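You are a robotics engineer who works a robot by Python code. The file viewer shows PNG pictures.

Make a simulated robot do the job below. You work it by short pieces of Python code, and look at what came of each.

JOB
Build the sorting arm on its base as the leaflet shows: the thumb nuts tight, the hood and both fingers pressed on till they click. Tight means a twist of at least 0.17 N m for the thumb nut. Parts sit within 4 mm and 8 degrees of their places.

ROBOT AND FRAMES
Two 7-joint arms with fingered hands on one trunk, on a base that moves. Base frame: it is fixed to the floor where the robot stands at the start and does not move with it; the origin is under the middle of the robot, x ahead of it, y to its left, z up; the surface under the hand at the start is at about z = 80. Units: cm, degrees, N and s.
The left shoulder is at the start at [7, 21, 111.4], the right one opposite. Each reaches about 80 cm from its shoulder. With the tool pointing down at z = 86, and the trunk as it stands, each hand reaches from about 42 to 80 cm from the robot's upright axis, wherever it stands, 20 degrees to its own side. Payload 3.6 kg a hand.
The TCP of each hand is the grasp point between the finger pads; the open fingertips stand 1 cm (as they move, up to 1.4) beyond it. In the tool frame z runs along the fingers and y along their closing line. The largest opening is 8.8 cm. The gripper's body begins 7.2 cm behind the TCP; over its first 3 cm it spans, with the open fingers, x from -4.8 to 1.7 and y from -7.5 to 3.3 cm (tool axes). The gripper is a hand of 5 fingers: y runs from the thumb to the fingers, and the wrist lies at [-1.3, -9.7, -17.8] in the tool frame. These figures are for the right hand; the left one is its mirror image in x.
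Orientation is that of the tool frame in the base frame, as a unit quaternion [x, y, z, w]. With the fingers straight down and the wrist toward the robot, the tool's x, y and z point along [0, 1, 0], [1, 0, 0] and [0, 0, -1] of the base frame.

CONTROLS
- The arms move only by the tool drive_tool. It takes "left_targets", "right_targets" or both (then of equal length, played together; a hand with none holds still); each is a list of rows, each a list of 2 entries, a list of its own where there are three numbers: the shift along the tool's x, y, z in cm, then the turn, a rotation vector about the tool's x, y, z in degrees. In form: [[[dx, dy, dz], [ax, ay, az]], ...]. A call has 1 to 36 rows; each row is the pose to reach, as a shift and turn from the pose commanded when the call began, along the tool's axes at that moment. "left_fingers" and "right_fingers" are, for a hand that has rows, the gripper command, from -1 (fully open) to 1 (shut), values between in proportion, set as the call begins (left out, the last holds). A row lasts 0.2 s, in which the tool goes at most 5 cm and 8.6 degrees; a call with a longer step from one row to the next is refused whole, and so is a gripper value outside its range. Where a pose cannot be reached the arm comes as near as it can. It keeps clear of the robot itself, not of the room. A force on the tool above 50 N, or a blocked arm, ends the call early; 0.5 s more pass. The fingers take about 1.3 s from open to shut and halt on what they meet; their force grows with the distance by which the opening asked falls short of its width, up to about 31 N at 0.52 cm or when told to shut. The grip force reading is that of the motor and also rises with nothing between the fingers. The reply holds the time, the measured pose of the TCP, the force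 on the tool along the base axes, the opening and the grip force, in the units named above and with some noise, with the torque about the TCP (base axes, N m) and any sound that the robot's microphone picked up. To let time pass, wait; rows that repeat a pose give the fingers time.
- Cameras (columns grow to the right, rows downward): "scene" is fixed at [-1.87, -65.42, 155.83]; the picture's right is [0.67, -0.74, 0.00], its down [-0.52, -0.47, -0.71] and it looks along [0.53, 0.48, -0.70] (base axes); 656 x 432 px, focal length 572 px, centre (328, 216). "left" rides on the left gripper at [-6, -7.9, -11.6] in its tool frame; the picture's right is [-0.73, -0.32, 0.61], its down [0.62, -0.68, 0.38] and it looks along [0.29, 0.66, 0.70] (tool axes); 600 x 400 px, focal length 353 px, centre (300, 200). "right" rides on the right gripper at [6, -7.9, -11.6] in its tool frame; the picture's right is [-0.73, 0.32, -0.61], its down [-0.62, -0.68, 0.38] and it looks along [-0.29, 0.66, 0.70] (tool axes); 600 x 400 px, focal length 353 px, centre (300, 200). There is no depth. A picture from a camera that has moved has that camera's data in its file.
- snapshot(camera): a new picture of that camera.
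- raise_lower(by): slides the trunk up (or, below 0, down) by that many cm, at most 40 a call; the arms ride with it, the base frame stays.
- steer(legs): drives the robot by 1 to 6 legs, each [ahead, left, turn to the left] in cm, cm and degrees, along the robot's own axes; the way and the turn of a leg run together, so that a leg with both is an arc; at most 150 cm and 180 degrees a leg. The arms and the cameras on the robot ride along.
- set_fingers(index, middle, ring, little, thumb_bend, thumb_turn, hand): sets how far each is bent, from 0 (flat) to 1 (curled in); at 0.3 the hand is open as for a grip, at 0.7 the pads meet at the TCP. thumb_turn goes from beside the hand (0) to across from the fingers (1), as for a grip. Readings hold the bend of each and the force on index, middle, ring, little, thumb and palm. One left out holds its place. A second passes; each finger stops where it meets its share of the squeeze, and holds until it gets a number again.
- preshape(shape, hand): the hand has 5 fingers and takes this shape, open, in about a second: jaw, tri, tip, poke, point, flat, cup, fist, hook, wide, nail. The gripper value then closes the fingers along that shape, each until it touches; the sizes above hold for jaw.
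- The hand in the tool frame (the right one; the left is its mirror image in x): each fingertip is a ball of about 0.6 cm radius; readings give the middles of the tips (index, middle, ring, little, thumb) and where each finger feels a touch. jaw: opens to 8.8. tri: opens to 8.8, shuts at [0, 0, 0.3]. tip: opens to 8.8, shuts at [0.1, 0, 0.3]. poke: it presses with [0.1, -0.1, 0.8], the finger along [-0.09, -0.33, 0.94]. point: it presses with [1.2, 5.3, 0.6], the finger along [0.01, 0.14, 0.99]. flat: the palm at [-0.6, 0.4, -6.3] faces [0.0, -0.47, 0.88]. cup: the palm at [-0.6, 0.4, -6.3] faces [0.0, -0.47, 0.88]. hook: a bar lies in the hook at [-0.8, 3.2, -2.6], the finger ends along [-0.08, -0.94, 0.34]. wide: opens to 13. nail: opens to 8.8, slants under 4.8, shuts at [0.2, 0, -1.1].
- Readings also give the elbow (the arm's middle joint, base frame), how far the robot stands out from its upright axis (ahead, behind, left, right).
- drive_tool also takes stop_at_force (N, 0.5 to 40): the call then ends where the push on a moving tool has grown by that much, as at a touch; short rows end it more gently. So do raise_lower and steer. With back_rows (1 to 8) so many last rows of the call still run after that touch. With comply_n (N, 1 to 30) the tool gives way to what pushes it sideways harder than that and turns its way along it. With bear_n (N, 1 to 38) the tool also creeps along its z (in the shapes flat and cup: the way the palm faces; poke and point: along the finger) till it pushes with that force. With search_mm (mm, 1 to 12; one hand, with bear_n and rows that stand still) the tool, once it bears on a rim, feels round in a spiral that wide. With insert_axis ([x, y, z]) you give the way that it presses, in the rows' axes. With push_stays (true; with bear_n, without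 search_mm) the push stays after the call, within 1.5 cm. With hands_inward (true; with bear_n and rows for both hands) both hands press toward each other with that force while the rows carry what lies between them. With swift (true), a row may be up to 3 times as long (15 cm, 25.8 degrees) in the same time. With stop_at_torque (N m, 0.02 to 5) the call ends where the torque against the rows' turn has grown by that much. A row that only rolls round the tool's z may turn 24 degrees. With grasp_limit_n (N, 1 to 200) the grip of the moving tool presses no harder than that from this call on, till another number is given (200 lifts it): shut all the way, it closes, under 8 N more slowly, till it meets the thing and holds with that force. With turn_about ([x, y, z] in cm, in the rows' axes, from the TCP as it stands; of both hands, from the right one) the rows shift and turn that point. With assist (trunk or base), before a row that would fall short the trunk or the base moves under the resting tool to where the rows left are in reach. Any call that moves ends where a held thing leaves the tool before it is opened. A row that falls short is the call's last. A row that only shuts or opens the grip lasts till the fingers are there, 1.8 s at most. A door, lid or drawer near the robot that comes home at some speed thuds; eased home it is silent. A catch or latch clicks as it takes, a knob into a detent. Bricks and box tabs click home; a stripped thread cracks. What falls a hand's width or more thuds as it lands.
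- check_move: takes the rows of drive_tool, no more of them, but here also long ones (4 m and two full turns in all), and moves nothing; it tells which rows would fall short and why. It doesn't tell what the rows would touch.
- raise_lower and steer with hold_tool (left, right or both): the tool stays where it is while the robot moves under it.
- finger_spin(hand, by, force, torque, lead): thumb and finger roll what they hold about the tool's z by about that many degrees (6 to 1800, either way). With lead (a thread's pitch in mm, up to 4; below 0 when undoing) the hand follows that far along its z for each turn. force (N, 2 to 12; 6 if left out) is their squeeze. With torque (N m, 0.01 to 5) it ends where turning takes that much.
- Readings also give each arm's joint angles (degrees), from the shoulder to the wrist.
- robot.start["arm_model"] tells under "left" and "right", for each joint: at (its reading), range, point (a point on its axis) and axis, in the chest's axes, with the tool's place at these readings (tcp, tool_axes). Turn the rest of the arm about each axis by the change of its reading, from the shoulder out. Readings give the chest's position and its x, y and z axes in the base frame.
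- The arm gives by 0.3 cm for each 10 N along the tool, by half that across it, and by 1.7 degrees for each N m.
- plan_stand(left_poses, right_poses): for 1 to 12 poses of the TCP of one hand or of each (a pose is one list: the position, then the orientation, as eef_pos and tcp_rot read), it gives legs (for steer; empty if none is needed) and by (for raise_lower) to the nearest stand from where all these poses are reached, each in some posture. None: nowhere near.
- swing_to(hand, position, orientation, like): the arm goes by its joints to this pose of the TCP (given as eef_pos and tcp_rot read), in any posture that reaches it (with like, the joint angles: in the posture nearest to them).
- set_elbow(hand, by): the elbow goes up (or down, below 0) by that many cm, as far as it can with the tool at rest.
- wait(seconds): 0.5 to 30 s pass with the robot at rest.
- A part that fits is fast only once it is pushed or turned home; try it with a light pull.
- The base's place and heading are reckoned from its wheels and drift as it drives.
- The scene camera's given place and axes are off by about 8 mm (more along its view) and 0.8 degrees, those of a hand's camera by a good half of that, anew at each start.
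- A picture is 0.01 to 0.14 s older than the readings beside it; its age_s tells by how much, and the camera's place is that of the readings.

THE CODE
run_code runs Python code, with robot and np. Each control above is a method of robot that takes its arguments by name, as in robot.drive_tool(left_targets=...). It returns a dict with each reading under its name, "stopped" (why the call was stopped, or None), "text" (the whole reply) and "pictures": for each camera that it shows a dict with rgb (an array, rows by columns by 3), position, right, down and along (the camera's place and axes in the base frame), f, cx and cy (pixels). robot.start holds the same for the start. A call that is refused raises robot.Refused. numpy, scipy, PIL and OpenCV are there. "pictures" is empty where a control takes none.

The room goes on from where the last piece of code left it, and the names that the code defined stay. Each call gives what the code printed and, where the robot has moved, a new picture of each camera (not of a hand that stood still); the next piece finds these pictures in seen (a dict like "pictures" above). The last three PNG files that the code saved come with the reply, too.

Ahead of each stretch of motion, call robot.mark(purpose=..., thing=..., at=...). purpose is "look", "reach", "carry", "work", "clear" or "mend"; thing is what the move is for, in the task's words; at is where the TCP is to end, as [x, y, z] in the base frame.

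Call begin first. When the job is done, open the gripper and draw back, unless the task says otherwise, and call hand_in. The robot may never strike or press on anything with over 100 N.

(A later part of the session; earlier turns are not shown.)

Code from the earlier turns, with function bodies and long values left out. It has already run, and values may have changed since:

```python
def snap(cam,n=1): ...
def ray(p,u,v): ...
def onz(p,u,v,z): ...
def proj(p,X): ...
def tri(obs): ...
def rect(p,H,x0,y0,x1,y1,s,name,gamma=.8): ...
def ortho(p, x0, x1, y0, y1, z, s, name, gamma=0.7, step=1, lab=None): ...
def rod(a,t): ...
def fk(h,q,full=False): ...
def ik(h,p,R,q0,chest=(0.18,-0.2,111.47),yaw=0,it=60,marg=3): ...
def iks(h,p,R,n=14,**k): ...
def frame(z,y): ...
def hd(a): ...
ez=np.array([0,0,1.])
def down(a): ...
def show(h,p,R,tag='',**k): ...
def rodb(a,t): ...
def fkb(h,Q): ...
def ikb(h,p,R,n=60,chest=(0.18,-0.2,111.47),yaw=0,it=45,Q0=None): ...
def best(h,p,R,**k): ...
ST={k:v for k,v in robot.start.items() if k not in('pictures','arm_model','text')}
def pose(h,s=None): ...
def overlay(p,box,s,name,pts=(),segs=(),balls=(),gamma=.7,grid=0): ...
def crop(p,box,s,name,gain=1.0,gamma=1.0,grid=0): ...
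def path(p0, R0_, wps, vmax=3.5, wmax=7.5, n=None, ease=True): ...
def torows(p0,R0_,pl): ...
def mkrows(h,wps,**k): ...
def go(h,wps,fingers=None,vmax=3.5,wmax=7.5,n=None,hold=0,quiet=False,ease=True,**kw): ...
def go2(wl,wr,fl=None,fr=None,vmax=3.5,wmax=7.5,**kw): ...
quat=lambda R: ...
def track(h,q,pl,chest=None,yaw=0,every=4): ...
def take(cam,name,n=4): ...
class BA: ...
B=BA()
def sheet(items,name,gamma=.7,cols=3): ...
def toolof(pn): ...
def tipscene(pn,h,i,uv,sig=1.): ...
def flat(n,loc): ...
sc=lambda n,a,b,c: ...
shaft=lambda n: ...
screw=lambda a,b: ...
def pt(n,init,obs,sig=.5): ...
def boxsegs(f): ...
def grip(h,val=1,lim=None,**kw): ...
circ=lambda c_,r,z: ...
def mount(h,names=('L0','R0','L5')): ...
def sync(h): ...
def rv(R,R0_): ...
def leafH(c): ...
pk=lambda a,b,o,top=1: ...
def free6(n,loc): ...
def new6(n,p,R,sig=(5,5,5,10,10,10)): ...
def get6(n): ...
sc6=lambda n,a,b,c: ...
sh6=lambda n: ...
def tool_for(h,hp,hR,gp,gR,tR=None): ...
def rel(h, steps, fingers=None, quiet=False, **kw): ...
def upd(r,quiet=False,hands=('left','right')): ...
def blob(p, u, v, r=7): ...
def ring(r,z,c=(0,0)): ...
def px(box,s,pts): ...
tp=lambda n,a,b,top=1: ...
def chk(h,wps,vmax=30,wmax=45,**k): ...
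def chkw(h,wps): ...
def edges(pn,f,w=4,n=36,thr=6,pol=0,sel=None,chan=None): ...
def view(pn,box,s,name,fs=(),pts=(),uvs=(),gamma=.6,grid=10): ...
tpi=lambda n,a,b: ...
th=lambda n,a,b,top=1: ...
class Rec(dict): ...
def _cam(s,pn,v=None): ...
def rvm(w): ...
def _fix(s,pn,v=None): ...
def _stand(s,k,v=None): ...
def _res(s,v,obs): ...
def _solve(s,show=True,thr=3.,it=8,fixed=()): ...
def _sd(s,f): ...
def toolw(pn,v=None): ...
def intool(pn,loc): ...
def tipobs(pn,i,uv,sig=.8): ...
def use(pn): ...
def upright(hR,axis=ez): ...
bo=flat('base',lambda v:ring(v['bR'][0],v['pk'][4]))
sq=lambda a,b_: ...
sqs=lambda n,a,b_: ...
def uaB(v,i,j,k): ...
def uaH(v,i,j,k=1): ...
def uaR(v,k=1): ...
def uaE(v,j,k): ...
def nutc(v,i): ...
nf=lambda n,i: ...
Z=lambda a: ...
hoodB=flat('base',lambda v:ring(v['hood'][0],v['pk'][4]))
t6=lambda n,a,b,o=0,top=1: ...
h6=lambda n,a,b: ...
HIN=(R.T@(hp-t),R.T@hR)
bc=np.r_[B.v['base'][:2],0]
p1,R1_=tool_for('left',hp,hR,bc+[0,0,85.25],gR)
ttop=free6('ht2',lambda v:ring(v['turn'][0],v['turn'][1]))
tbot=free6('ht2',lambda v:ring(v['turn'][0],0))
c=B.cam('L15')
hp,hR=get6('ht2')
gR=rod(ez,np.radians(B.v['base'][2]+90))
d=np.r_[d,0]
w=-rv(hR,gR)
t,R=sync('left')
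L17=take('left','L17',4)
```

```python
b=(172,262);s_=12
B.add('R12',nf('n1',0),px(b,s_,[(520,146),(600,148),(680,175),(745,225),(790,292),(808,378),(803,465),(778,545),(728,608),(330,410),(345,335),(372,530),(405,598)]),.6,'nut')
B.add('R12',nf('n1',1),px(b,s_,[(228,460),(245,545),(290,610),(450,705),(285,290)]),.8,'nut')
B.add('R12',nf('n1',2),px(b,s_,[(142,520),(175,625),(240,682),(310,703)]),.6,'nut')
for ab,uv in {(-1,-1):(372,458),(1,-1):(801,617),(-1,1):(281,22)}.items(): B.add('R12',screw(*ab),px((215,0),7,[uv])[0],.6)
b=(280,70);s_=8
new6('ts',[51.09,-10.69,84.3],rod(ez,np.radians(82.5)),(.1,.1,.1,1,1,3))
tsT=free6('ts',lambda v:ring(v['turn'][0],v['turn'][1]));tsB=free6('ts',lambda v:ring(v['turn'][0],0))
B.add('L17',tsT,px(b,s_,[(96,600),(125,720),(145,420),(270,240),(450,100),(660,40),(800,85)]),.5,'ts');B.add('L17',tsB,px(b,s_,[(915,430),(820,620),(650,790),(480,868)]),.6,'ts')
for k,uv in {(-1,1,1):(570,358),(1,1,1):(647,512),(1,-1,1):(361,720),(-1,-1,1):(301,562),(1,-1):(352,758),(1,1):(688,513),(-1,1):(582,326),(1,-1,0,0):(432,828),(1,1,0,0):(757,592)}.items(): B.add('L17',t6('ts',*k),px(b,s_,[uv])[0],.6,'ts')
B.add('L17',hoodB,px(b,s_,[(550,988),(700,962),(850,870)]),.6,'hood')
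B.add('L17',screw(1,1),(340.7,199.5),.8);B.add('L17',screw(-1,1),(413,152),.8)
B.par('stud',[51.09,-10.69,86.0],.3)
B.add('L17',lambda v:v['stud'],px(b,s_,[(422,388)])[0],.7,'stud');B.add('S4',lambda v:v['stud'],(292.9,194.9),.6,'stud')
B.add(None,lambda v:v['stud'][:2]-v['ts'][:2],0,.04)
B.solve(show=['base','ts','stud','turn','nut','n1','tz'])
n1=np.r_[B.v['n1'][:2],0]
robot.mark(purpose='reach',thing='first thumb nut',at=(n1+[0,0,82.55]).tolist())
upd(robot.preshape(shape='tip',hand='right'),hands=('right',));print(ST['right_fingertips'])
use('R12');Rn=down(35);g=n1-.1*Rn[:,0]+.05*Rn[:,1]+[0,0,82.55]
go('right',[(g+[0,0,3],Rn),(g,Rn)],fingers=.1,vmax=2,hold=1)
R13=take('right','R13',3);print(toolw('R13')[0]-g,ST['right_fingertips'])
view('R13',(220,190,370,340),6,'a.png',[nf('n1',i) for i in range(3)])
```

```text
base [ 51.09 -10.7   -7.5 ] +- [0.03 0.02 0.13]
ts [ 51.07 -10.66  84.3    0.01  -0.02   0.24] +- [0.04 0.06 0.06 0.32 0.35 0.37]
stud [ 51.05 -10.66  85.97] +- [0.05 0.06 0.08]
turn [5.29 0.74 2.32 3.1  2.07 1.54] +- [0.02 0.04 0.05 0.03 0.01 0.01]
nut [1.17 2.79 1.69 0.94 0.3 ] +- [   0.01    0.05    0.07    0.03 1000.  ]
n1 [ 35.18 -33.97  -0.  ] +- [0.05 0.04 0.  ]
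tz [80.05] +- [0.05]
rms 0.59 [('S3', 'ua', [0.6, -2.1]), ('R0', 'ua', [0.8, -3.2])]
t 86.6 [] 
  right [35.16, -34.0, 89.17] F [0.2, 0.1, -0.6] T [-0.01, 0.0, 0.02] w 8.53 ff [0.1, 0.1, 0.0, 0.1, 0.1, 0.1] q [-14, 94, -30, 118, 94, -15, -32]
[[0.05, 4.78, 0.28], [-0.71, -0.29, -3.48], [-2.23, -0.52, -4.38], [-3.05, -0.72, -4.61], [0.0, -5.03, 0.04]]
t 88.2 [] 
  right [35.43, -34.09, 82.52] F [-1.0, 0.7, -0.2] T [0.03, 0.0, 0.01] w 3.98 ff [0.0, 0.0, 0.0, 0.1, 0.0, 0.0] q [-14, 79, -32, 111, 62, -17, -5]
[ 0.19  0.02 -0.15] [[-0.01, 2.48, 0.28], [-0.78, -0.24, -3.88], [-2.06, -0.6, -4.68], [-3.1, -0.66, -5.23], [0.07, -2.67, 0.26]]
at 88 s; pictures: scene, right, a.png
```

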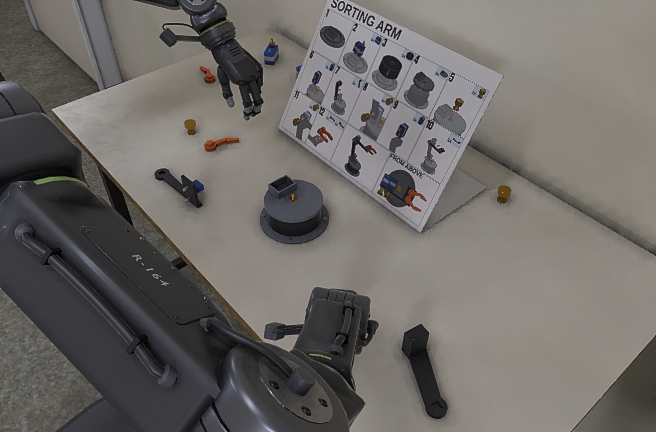

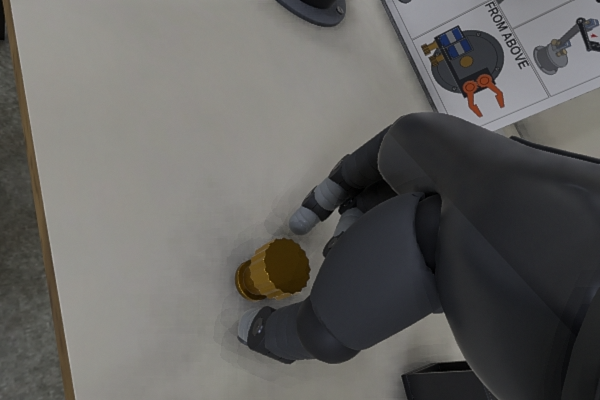

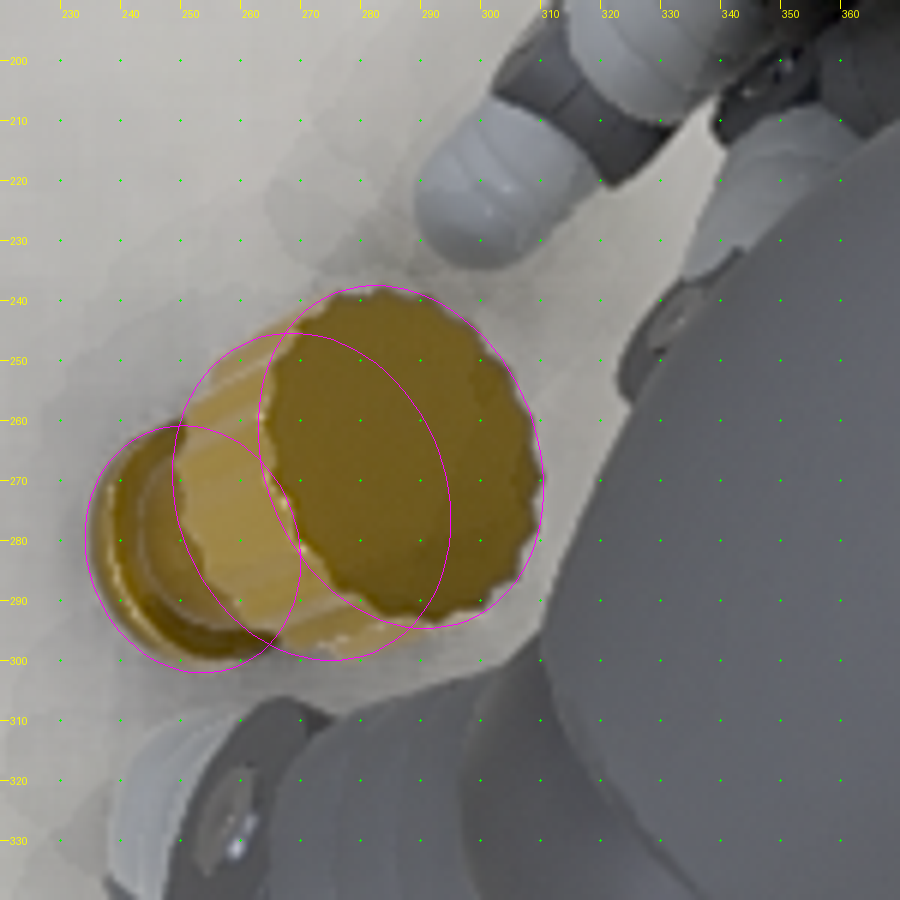

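```python
B.add('R13',nf('n1',0),px((220,190),6,[(385,287),(430,296),(478,325),(518,385),(541,480),(521,575),(485,608),(437,625),(265,415),(278,370),(325,582)]),.6,'nut')
B.add('R13',nf('n1',2),px((220,190),6,[(93,520),(120,605),(200,662),(130,445)]),.6,'nut');B.add('R13',nf('n1',1),px((220,190),6,[(180,500),(200,565),(240,612),(330,657)]),.8,'nut')
tipobs('R13',0,(301,222.8))
B.solve(show=['nut','n1','c_right'])
t,R=use('R13');k=flat('n1',lambda v:[0,0,(v['nut'][1]+v['nut'][2])/2])(B.v);loc=R.T@(k-t);print(loc)
d=R@(loc-[.04,-.1,.28])
rel('right',[d]*2,quiet=True)
r=grip('right',1,lim=14)
R14=take('right','R14',3)
view('R14',(220,190,370,340),6,'a.png',[nf('n1',i) for i in range(3)])
```

```text
nut [1.16 2.76 1.66 0.93 0.3 ] +- [   0.01    0.04    0.05    0.02 1000.  ]
n1 [ 35.2  -33.99   0.  ] +- [0.05 0.04 0.  ]
c_right [ 0.46  0.11  0.28 -0.05 -0.22  0.26] +- [0.04 0.04 0.06 0.11 0.11 0.1 ]
rms 0.6 [('S3', 'ua', [0.6, -2.1]), ('R0', 'ua', [0.8, -3.1])]
[ 0.12 -0.16  0.17]
t 90.1 [] 
  right [35.39, -34.05, 82.54] F [0.06, 0.08, 0.28] T [-0.01, 0.03, 0.02] w 1.88 ff [12.8, 0.1, 0.0, 0.0, 12.8, 0.1] q [-14, 79, -31, 111, 62, -17, -5]
  tips [[-0.01, 1.49, 0.36], [-0.62, -0.3, -4.26], [-2.06, -0.62, -4.96], [-2.95, -0.68, -5.43], [-0.06, -1.51, 0.3]] gf 14.2 {'right_touch': [[-0.05, 1.26, 0.22], None, None, None, [0.08, -1.09, 0.22]]}
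at 90 s; pictures: scene, right, a.png
```

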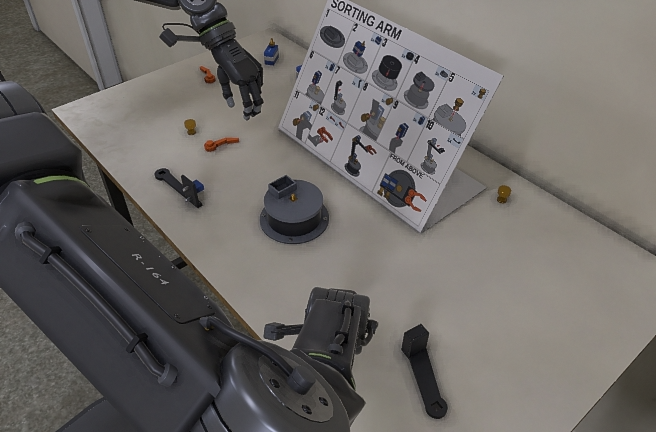

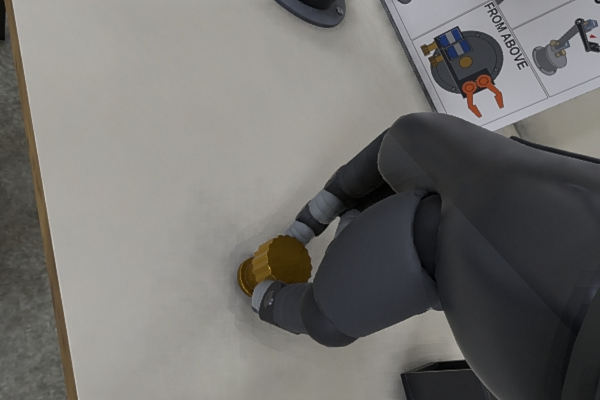

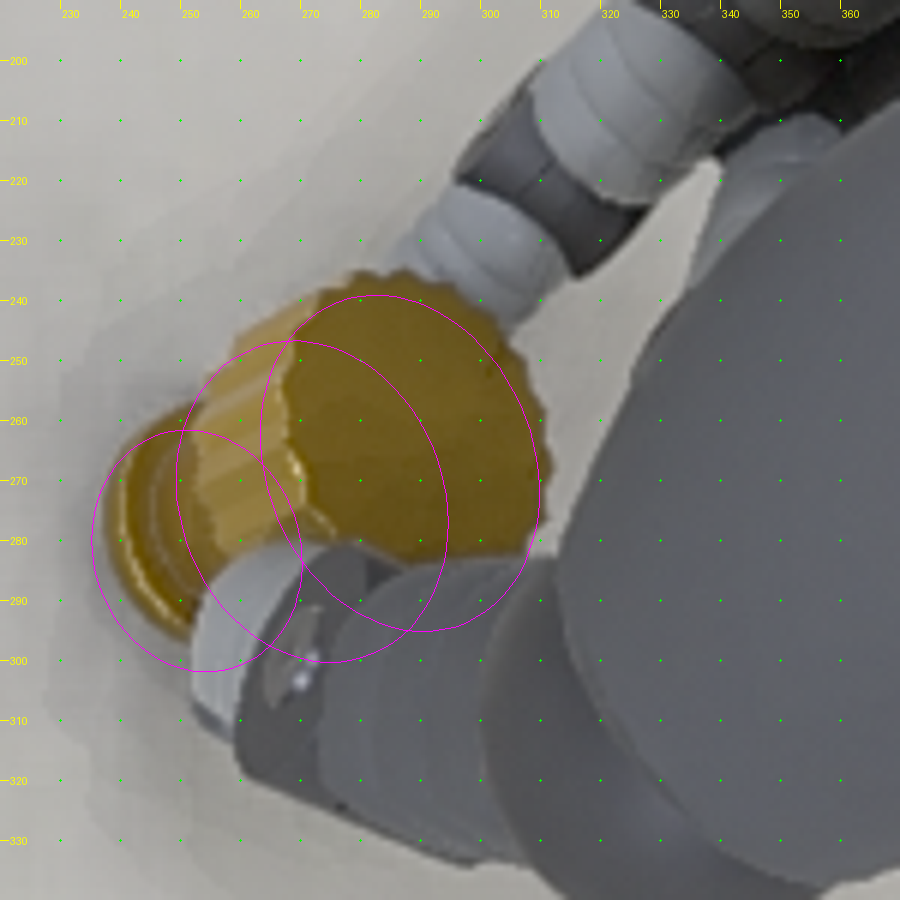

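```python
t,R=use('R14');Rn=down(15);st=B.v['stud']
g=np.r_[st[:2],89.1]-Rn@[.02,.085,0]
robot.mark(purpose='carry',thing='first thumb nut',at=(g-[0,0,1]).tolist())
r=go('right',[(t+[0,0,2],R),(t+[3,4,7.5],down(32)),(g+[-1.5,-2,1.0],down(17)),(g,Rn)],vmax=3.2,hold=1)
R15=take('right','R15',4);L18=take('left','L18',4);S8=take('scene','S8',4);t,R=toolw('R15');print(t-g,r['right_touch'])
new6('hn',t+R@[.02,.085,2.5],np.eye(3),(.15,.15,.15,3,3,.01))
n6=lambda n,i:free6(n,lambda v:nutc(v,i))
view('R15',(200,210,330,330),8,'a.png',[n6('hn',i) for i in range(3)],pts=[B.v['stud']])
view('L18',(295,70,375,150),11,'b.png',[n6('hn',i) for i in range(3)],pts=[B.v['stud']])
```

```text
t 93.1 [] 
  right [50.91, -10.68, 89.16] F [0.3, 0.2, -0.5] T [0.02, 0.01, -0.01] w 1.8 ff [14.0, 0.0, 0.1, 0.1, 14.0, 0.1] q [23, 27, -40, 107, 18, -73, 30]
[ 0.07 -0.11  0.06] [[-0.02, 1.18, 0.29], None, None, None, [-0.03, -1.02, 0.21]]
at 93 s; pictures: scene, right, a.png, b.png
```

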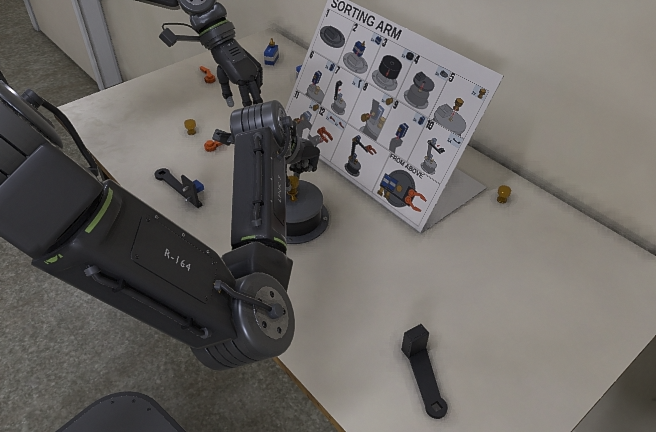

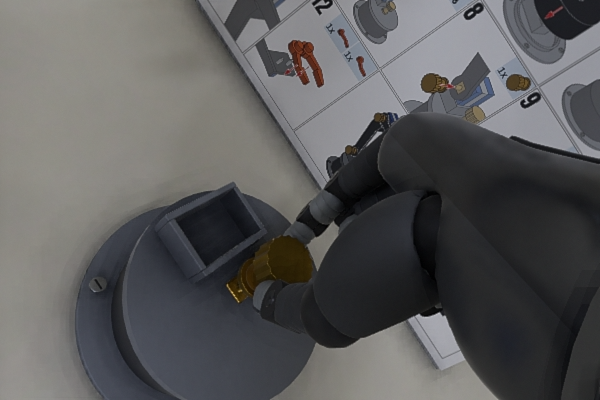

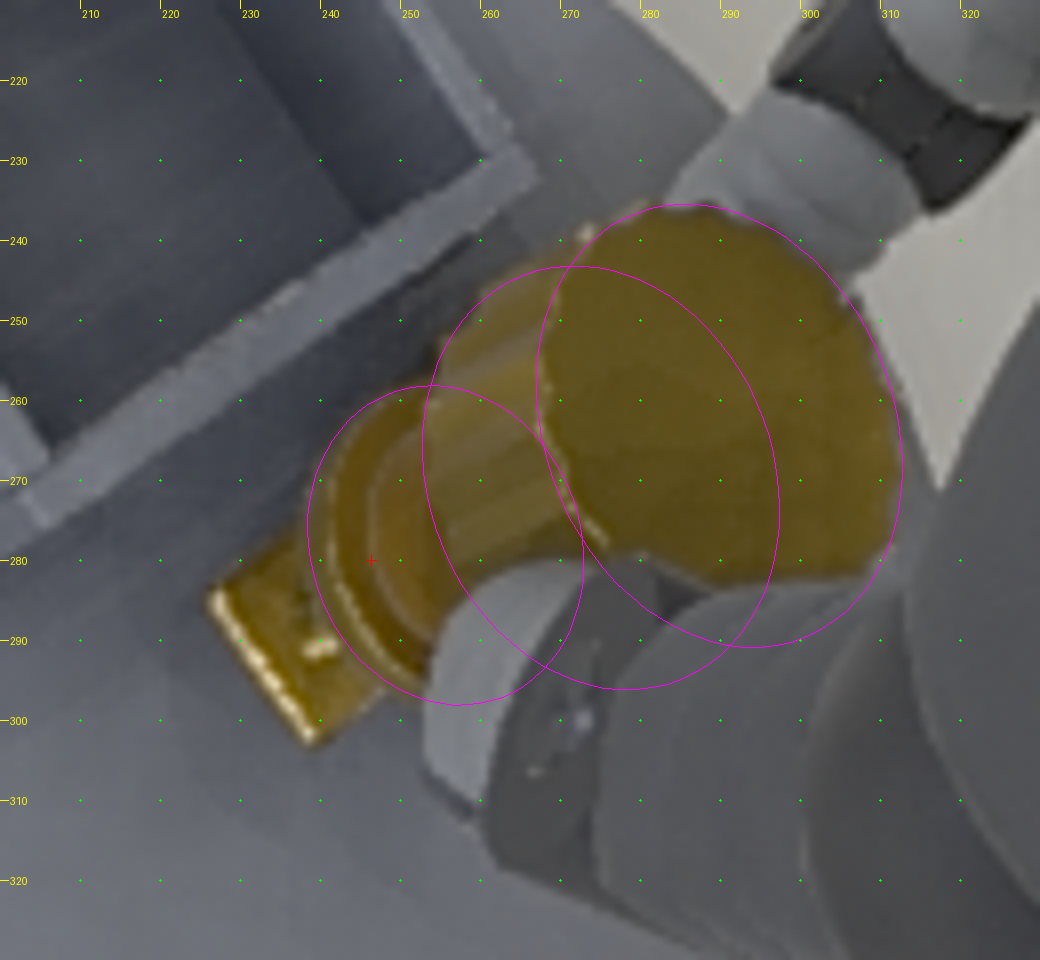

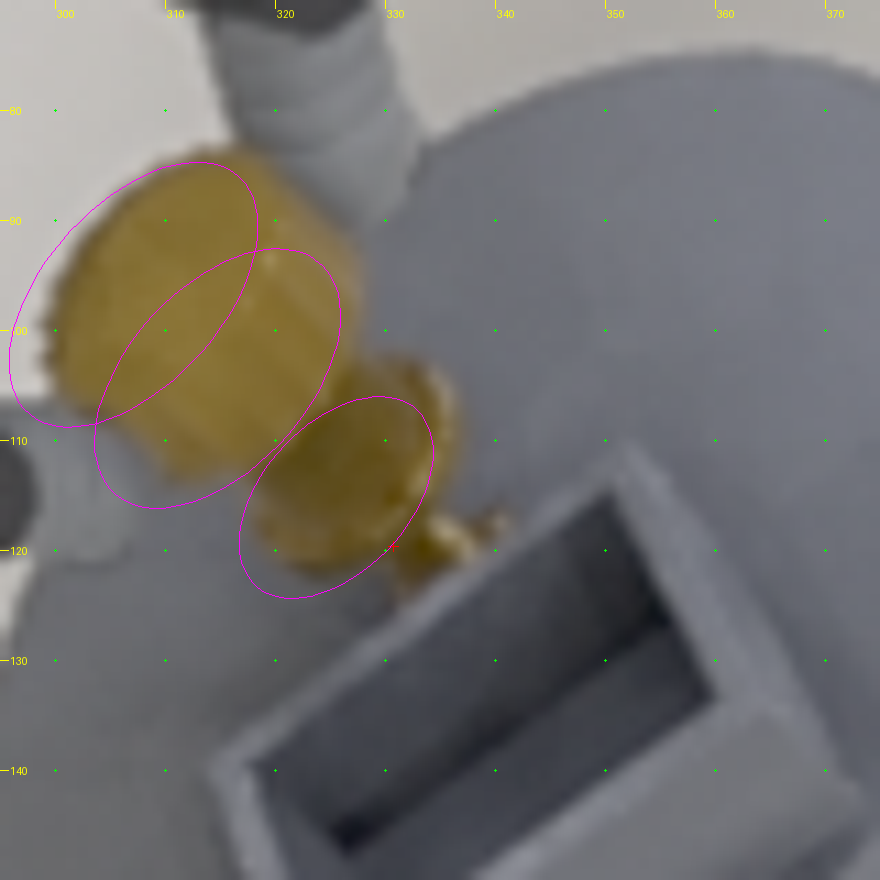

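```python
b=(295,70);s_=11
for k,uv in {(-1,1,1):(612,488),(1,1,1):(719,700),(-1,-1,1):(243,765),(-1,1):(628,440),(-1,-1):(205,765)}.items(): B.add('L18',t6('ts',*k),px(b,s_,[uv])[0],.6,'ts')
B.add('L18',tsT,px(b,s_,[(500,103),(740,48)]),.5,'ts')
B.add('L18',n6('hn',0),px(b,s_,[(40,335),(70,250),(130,182),(205,147),(55,395)]),.6,'hn');B.add('L18',n6('hn',1),px(b,s_,[(360,265),(355,330),(185,482)]),.8,'hn')
B.add('L18',n6('hn',2),px(b,s_,[(458,425),(440,495),(385,555),(320,578)]),.6,'hn')
b=(200,210);s_=8
B.add('R15',n6('hn',0),px(b,s_,[(650,203),(705,202),(760,220),(855,295),(898,385),(906,465),(895,550),(540,365),(545,430),(572,508)]),.6,'hn')
B.add('R15',n6('hn',2),px(b,s_,[(310,535),(330,610),(390,685),(340,430)]),.7,'hn')
sq6=lambda a,b_:free6('ts',lambda v:[a*v['sq'][0],b_*v['sq'][0],v['turn'][1]-.05])
B.add('R15',sq6(1,1),px(b,s_,[(207,592)])[0],.8,'sq');B.add('R15',sq6(-1,1),px(b,s_,[(313,752)])[0],.8,'sq')
for k,uv in {(-1,1,1):(52,458),(-1,-1,1):(490,152),(-1,1):(45,530),(-1,-1):(542,178)}.items(): B.add('R15',t6('ts',*k),px(b,s_,[uv])[0],.8,'ts')
B.add('R15',screw(-1,1),(97.5,284.5),1.)
B.add(None,lambda v:(toolw('R15',v)[1].T@(free6('hn',[0,0,2.2])(v)-toolw('R15',v)[0]))[1],.08,.06)
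B.solve(show=['ts','stud','nut','hn'])
hp,hR=get6('hn');print(B.est(lambda v:v['hn'][:3]-v['stud']),hR[:,2],toolw('R15')[1][:,2])
```

```text
ts [ 51.08 -10.76  84.28  -0.12   0.05   0.16] +- [0.03 0.04 0.05 0.29 0.3  0.28]
stud [ 51.06 -10.74  85.97] +- [0.05 0.05 0.08]
nut [1.16 2.75 1.67 0.93 0.3 ] +- [   0.01    0.04    0.05    0.02 1000.  ]
hn [ 51.02 -10.64  86.73  -0.14   0.27   0.  ] +- [0.04 0.05 0.06 0.74 0.63 0.01]
rms 0.59 [('S3', 'ua', [0.6, -2.1]), ('R0', 'ua', [0.8, -3.2])]
(array([-0.05,  0.1 ,  0.76]), array([0.05, 0.05, 0.09])) [0. 0. 1.] [-0. -0. -1.]
at 93 s; pictures: none, as the robot has not moved
```

```python
d=np.array([.05,-.1,0])
r=rel('right',[d]+[d-ez*z for z in np.arange(.2,2.0,.15)],stop_at_force=4)
R16=take('right','R16',3);L19=take('left','L19',3);print(toolw('R16')[0]-toolof('R15')[0])
crop(R16,(200,210,330,330),6,'a.png',gamma=.6,grid=10);crop(L19,(295,70,375,150),9,'b.png',gamma=.6,grid=10)
```

```text
t 95.2 ["stopped in row 8 (right hand): the force on the tool changed by as much as was asked; the commanded pose now lies on the row's line, as far along as the tool got"] 
  right [50.9, -10.78, 88.63] F [0.0, 0.6, 1.5] T [0.0, -0.01, 0.01] w 1.79 ff [14.1, 0.1, 0.0, 0.0, 13.7, 0.0] q [22, 27, -40, 106, 18, -72, 30]
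[-0.08 -0.02 -0.55]
at 95 s; pictures: scene, right, a.png, b.png
```

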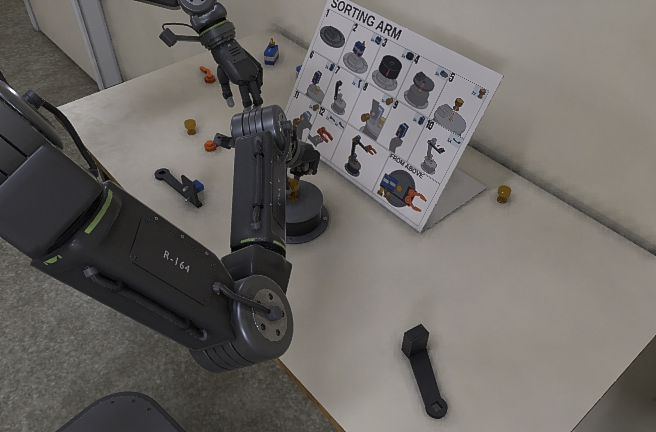

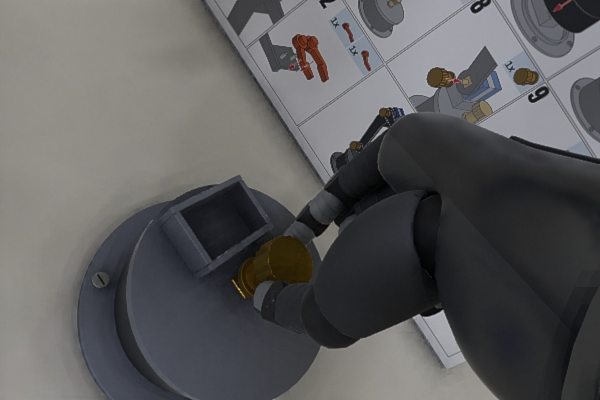

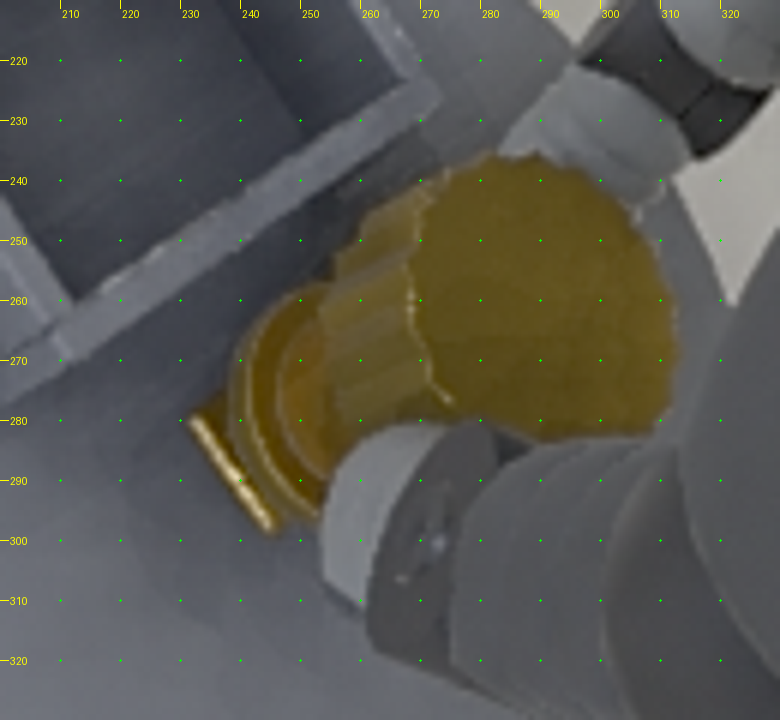

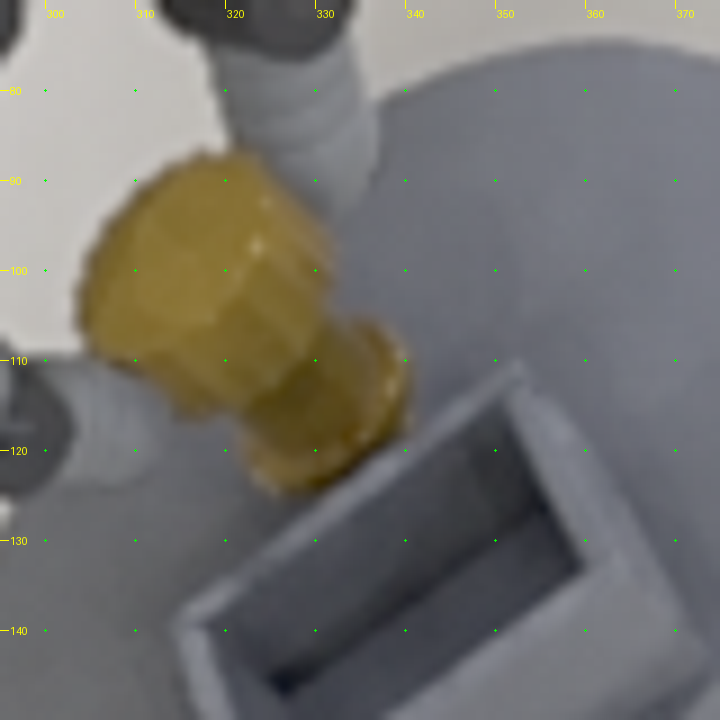

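```python
print([l for l in r['text'].split('\n') if 'allow' in l])
b=(295,70);s_=9
new6('hn2',get6('hn')[0]+[0,0,-.6],np.eye(3),(.3,.3,.3,3,3,.01))
for k,uv in {(-1,1,1):(500,397),(1,1,1):(587,570),(-1,-1,1):(200,623),(-1,1):(514,360),(-1,-1):(168,622)}.items(): B.add('L19',t6('ts',*k),px(b,s_,[uv])[0],.6,'ts')
B.add('L19',tsT,px(b,s_,[(410,84),(605,38)]),.5,'ts')
B.add('L19',n6('hn2',0),px(b,s_,[(73,305),(95,240),(145,182),(205,150),(88,350)]),.6,'hn');B.add('L19',n6('hn2',1),px(b,s_,[(335,255),(190,422)]),.8,'hn')
B.add('L19',n6('hn2',2),px(b,s_,[(414,375),(400,425),(300,496),(265,488)]),.6,'hn')
b=(200,210);s_=6
B.add('R16',n6('hn2',0),px(b,s_,[(487,152),(530,152),(572,165),(640,220),(675,288),(681,350),(672,413),(408,275),(411,325),(430,380)]),.6,'hn')
B.add('R16',n6('hn2',2),px(b,s_,[(228,400),(243,460),(290,518),(252,320)]),.7,'hn')
B.add('R16',sq6(1,1),px(b,s_,[(186,415)])[0],.8,'sq');B.add('R16',sq6(-1,1),px(b,s_,[(272,540)])[0],.8,'sq')
for k,uv in {(-1,1,1):(76,305),(-1,-1,1):(408,75),(-1,1):(70,365),(-1,-1):(447,97)}.items(): B.add('R16',t6('ts',*k),px(b,s_,[uv])[0],.8,'ts')
B.solve(show=['ts','stud','hn2'])
print(B.est(lambda v:v['hn2'][:3]-v['stud']),B.est(lambda v:v['hn2'][:3]-v['ts'][:3]))
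```

```text
["right joints allow a turn about the tool's z of: [10.0, -140.0]"]
ts [ 51.07 -10.77  84.3   -0.13   0.01   0.13] +- [0.03 0.04 0.05 0.28 0.27 0.24]
stud [ 51.05 -10.75  85.99] +- [0.04 0.05 0.08]
hn2 [ 50.9  -10.68  86.17   0.71   0.85  -0.  ] +- [0.04 0.05 0.06 0.76 0.6  0.01]
rms 0.59 [('S3', 'ua', [0.6, -2.1]), ('R0', 'ua', [0.8, -3.2])]
(array([-0.15,  0.07,  0.18]), array([0.04, 0.05, 0.09])) (array([-0.17,  0.09,  1.87]), array([0.03, 0.04, 0.06]))
at 95 s; pictures: none, as the robot has not moved
```

```python
d=np.array([.16,-.08,0])
r=rel('right',[[0,0,.12],d+[0,0,.12],d+[0,0,.12]]+[d-ez*z for z in np.arange(0,1.0,.12)],stop_at_force=4)
R17=take('right','R17',3);L20=take('left','L20',3);print(toolof('R17')[0]-toolof('R16')[0])
crop(R17,(200,210,330,330),6,'a.png',gamma=.6,grid=10);crop(L20,(295,70,375,150),9,'b.png',gamma=.6,grid=10)
```

```text
t 98.2 ["stopped in row 12 (right hand): the force on the tool changed by as much as was asked; the commanded pose now lies on the row's line, as far along as the tool got"] 
  right [51.03, -10.81, 87.95] F [0.8, 1.5, 1.3] T [-0.02, -0.04, 0.0] w 1.79 ff [13.8, 0.0, 0.0, 0.0, 13.6, 0.0] q [22, 27, -40, 105, 18, -71, 29]
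[ 0.03 -0.04 -0.61]
at 98 s; pictures: scene, right, a.png, b.png
```

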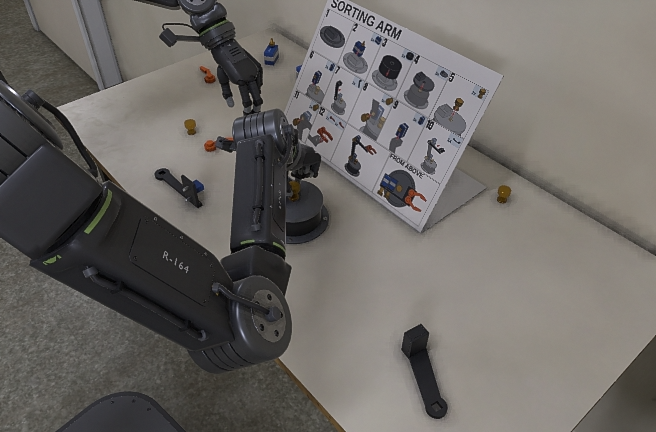

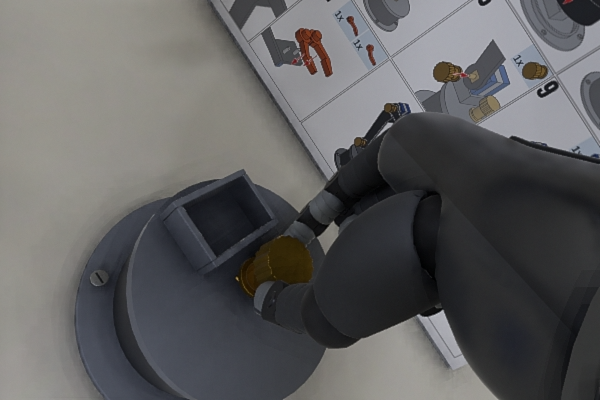

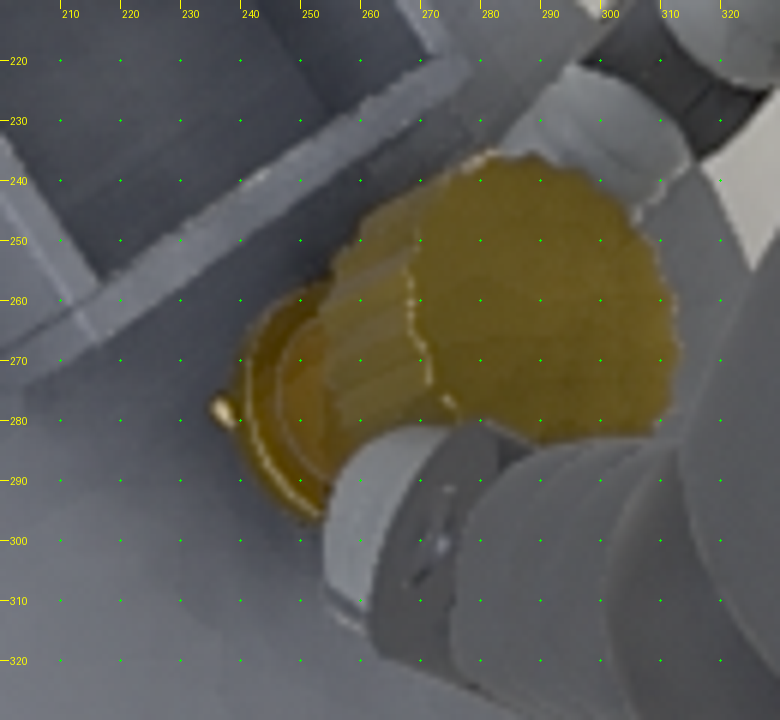

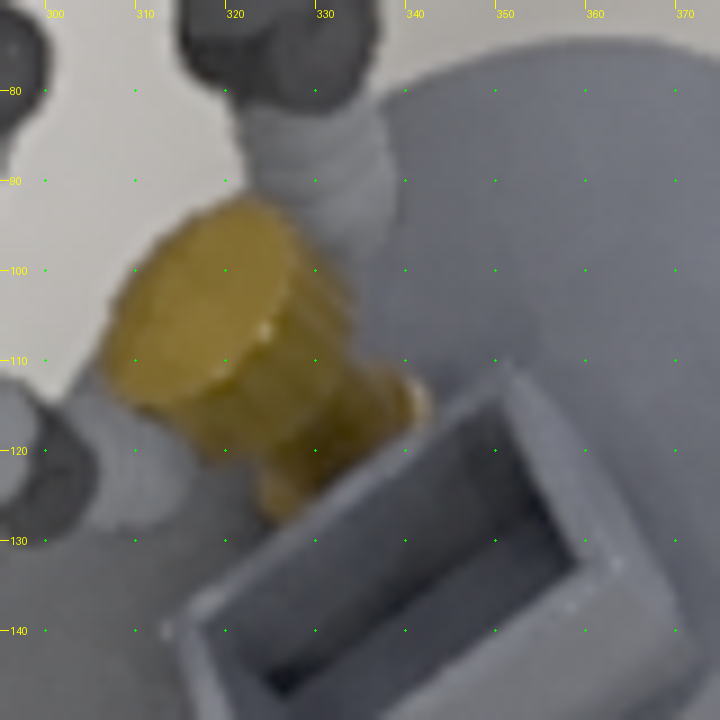

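```python
robot.mark(purpose='work',thing='first thumb nut',at=[51.05,-10.75,87.5])
r=upd(robot.finger_spin(hand='right',by=360,force=7,torque=.22,lead=1.5),hands=('right',))
print([l for l in r['text'].split('\n') if not l.startswith(('left_','right_'))], r['right_fingertips'])
R18=take('right','R18',3);L21=take('left','L21',3);print(toolof('R18')[0]-toolof('R17')[0])
crop(R18,(200,210,330,330),6,'a.png',gamma=.6,grid=10);crop(L21,(295,70,375,150),9,'b.png',gamma=.6,grid=10)
```

```text
t 116.8 ['fingers rolled: 359.0', 'strokes: 9'] 
  right [51.02, -10.86, 87.76] F [-0.2, 0.1, -0.1] T [0.0, 0.0, 0.02] w 2.59 ff [0.0, 0.0, 0.0, 0.0, 0.1, 0.1] q [22, 27, -40, 105, 17, -71, 29]
['time: 116.8', 'trunk travel left (down, up): [-80.1, 13.9]', 'robot x, y, heading: [-0.19, -0.03, -0.2]', 'stands out: [61.4, 26.7, 41.1, 40.7]', 'chest position: [0.34, -0.04, 126.55]', 'chest axes: [[1.0, 0.0, -0.003], [0.0, 1.0, 0.0], [0.003, 0.0, 1.0]]', 'fingers rolled: 359.0', 'strokes: 9'] [[0.36, 1.89, 0.29], [-0.65, -0.2, -4.3], [-2.14, -0.47, -4.99], [-3.14, -0.6, -5.45], [-0.56, -1.87, 0.36]]
[-0.07  0.14 -0.26]
at 117 s; pictures: scene, right, a.png, b.png
```

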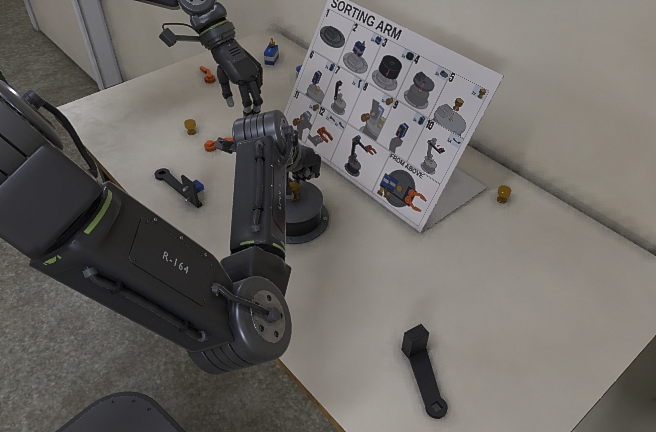

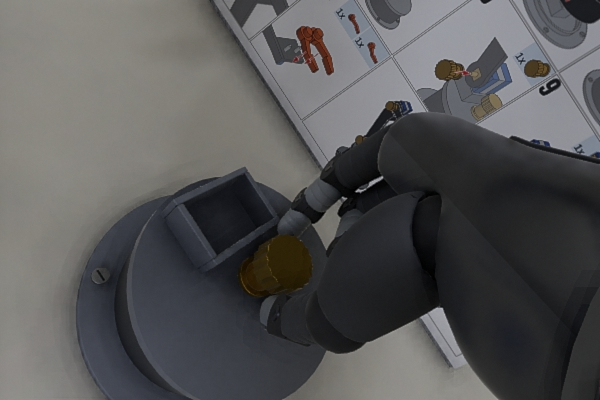

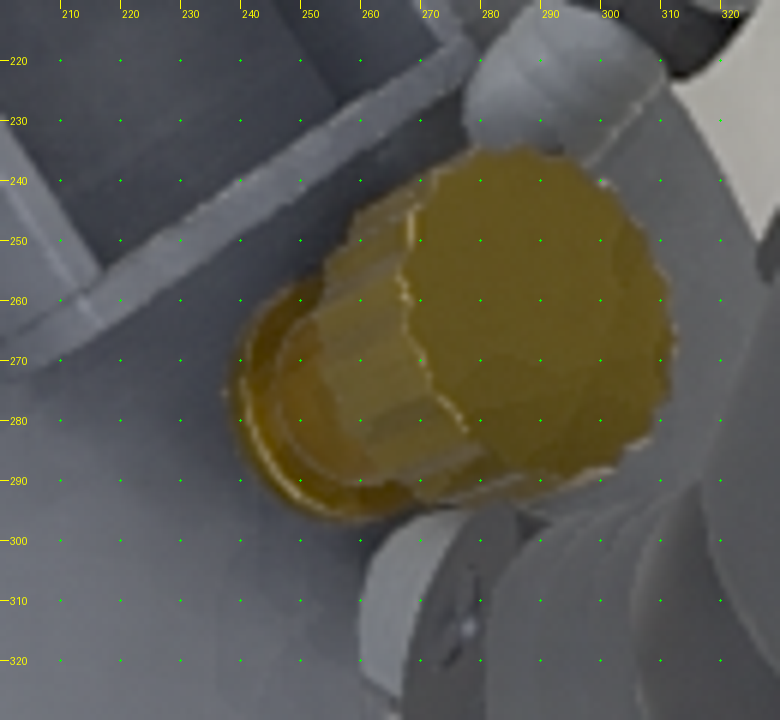

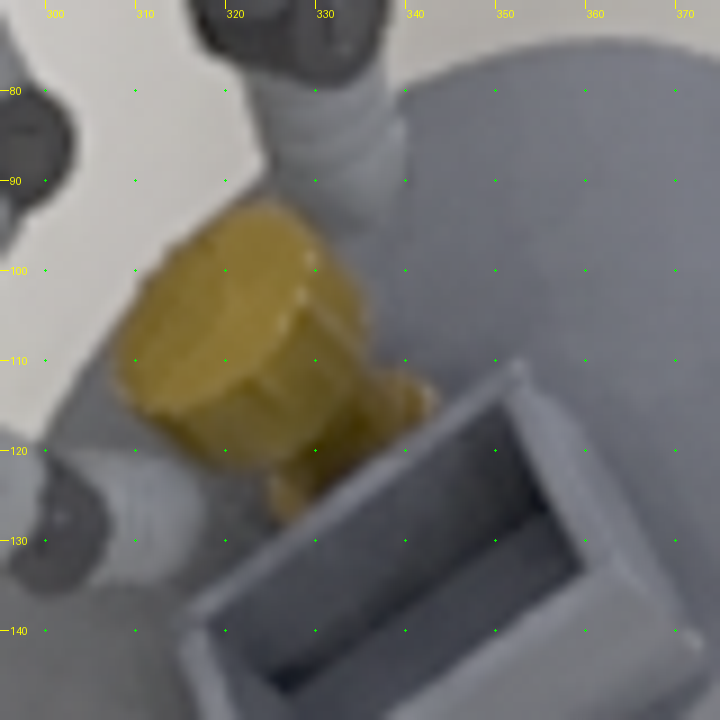

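```python
r=upd(robot.finger_spin(hand='right',by=1150,force=7,torque=.22,lead=1.5),hands=('right',))
print([l for l in r['text'].split('\n') if not l.startswith(('left_','right_'))][6:], r['right_fingertips'])
R19=take('right','R19',3);L22=take('left','L22',3);print(toolof('R19')[0]-toolof('R17')[0])
crop(R19,(200,210,330,330),6,'a.png',gamma=.6,grid=10);crop(L22,(295,70,375,150),9,'b.png',gamma=.6,grid=10)
```

```text
t 198.6 ['fingers rolled: 895.0', 'strokes: 23'] 
  right [51.03, -10.89, 87.61] F [0.41, -2.0, 0.11] T [-0.01, 0.02, 0.03] w 6.92 ff [0.0, 0.0, 0.1, 0.0, 0.0, 0.0] q [23, 27, -42, 105, 18, -72, 31]
['fingers rolled: 895.0', 'strokes: 23'] [[-0.01, 4.17, 0.42], [-0.77, -0.39, -3.98], [-2.05, -0.58, -4.73], [-2.91, -0.74, -5.17], [0.01, -4.16, 0.22]]
[ 0.09 -0.05 -0.34]
at 199 s; pictures: scene, right, a.png, b.png
```

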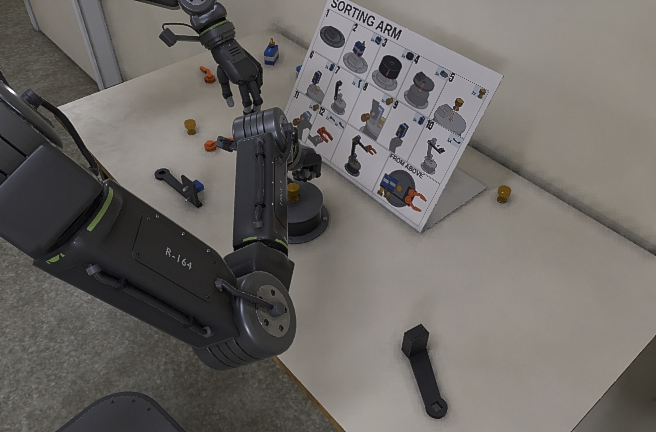

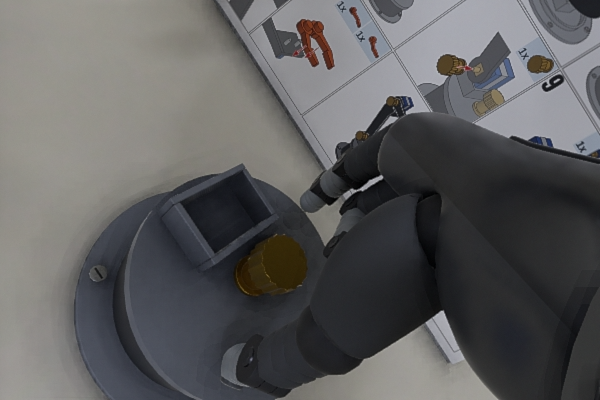

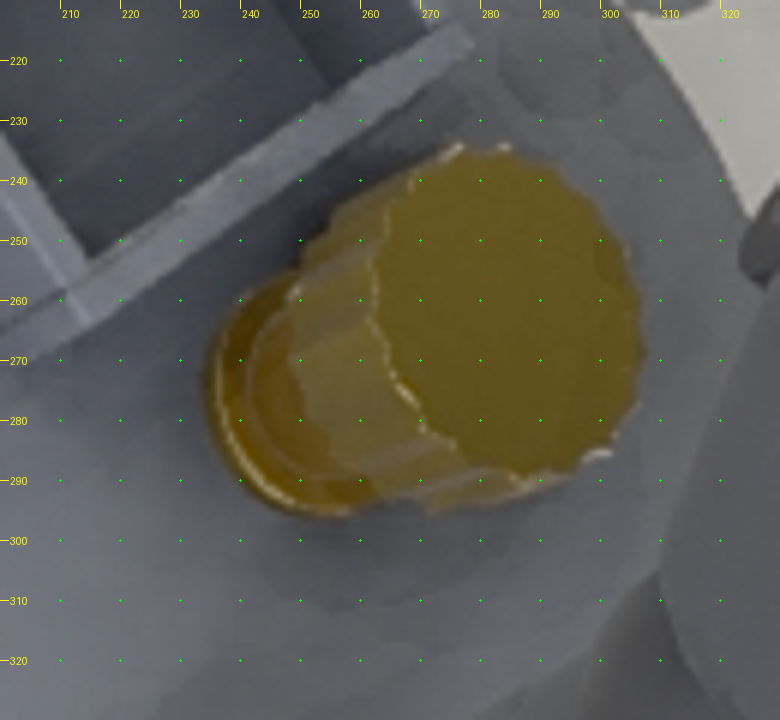

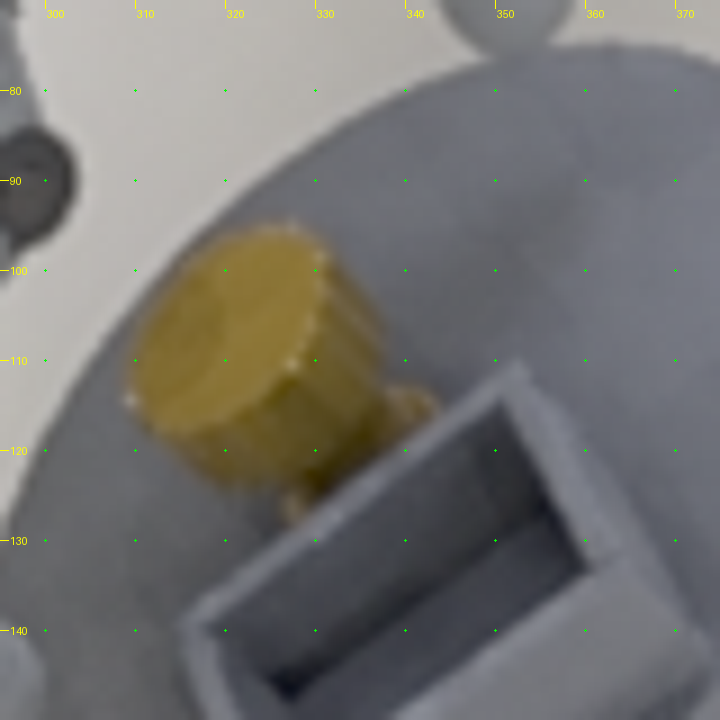

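```python
print(r['text']);print({k:v for k,v in r.items() if not k.startswith(('left_','right_')) and k not in('text','pictures')})
```

```text
time: 198.6
left_eef_pos: [54.75, 6.04, 94.78]
left_tcp_rot: [1.0, -0.003, 0.0, 0.002]
left_force: [-0.3, 0.7, 0.0]
left_mean force: [-0.03, 0.2, -0.13]
left_torque: [-0.02, 0.0, 0.01]
left_gripper_width: 3.77
left_gripper_force: 0.0
left_shape: tri
left_bend: [0.53, 0.53, 0.95, 0.96, 0.53, 1.0]
left_finger forces: [0.1, 0.0, 0.1, 0.0, 0.1, 0.1]
left_fingertips: [[-0.75, 2.51, 0.35], [0.66, 2.46, 0.29], [2.07, -0.55, -4.67], [3.11, -0.71, -5.22], [-0.06, -2.56, 0.32]]
left_joint angles: [79.8, 30.3, -99.1, 75.5, 117.6, -50.1, -59.7]
left_elbow: [34.46, 33.77, 121.01]
right_eef_pos: [51.03, -10.89, 87.61]
right_tcp_rot: [0.611, 0.792, -0.01, 0.001]
right_force: [-0.9, 0.1, -0.3]
right_mean force: [0.41, -2.0, 0.11]
right_torque: [-0.01, 0.02, 0.03]
right_gripper_width: 6.92
right_gripper_force: 0.1
right_shape: tip
right_bend: [0.38, 0.93, 0.95, 0.96, 0.39, 1.0]
right_finger forces: [0.0, 0.0, 0.1, 0.0, 0.0, 0.0]
right_fingertips: [[-0.01, 4.17, 0.42], [-0.77, -0.39, -3.98], [-2.05, -0.58, -4.73], [-2.91, -0.74, -5.17], [0.01, -4.16, 0.22]]
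right_joint angles: [23.4, 27.4, -41.5, 104.7, 17.6, -71.6, 30.8]
right_elbow: [20.04, -33.25, 101.52]
trunk travel left (down, up): [-80.1, 13.9]
robot x, y, heading: [-0.19, -0.03, -0.2]
stands out: [61.4, 26.7, 41.1, 40.9]
chest position: [0.34, -0.04, 126.54]
chest axes: [[1.0, 0.0, -0.003], [0.0, 1.0, 0.0], [0.003, 0.0, 1.0]]
fingers rolled: 895.0
strokes: 23
{'stopped': None, 'time': 198.6, 'trunk travel left (down, up)': [-80.1, 13.9], 'robot x, y, heading': [-0.19, -0.03, -0.2], 'stands out': [61.4, 26.7, 41.1, 40.9], 'chest position': [0.34, -0.04, 126.54], 'chest axes': [[1.0, 0.0, -0.003], [0.0, 1.0, 0.0], [0.003, 0.0, 1.0]], 'fingers rolled': 895.0, 'strokes': 23}
at 199 s; pictures: none, as the robot has not moved
```

```python
r=upd(robot.finger_spin(hand='right',by=160,force=12,torque=.22,lead=1.5),hands=('right',))
print([l for l in r['text'].split('\n') if not l.startswith(('left_','right_'))][6:], r['right_fingertips'],r['stopped'])
R20=take('right','R20',3);print(toolof('R20')[0]-toolof('R17')[0])
crop(R20,(200,210,330,330),6,'a.png',gamma=.6,grid=10)
```

```text
t 242.4 ['fingers rolled: 160.0', 'strokes: 5'] 
  right [50.66, -11.42, 87.67] F [-0.32, 0.79, 0.09] T [-0.02, 0.0, -0.03] w 3.15 ff [1.5, 0.0, 0.1, 0.1, 0.0, 0.0] q [41, 36, -54, 87, 77, -62, -45]
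['fingers rolled: 160.0', 'strokes: 5'] [[0.04, 2.19, 0.35], [-0.78, -0.35, -3.96], [-2.05, -0.58, -4.73], [-2.91, -0.74, -5.17], [-0.03, -2.05, 0.33]] None
[-0.29 -0.52 -0.28]
at 242 s; pictures: scene, right, a.png
```

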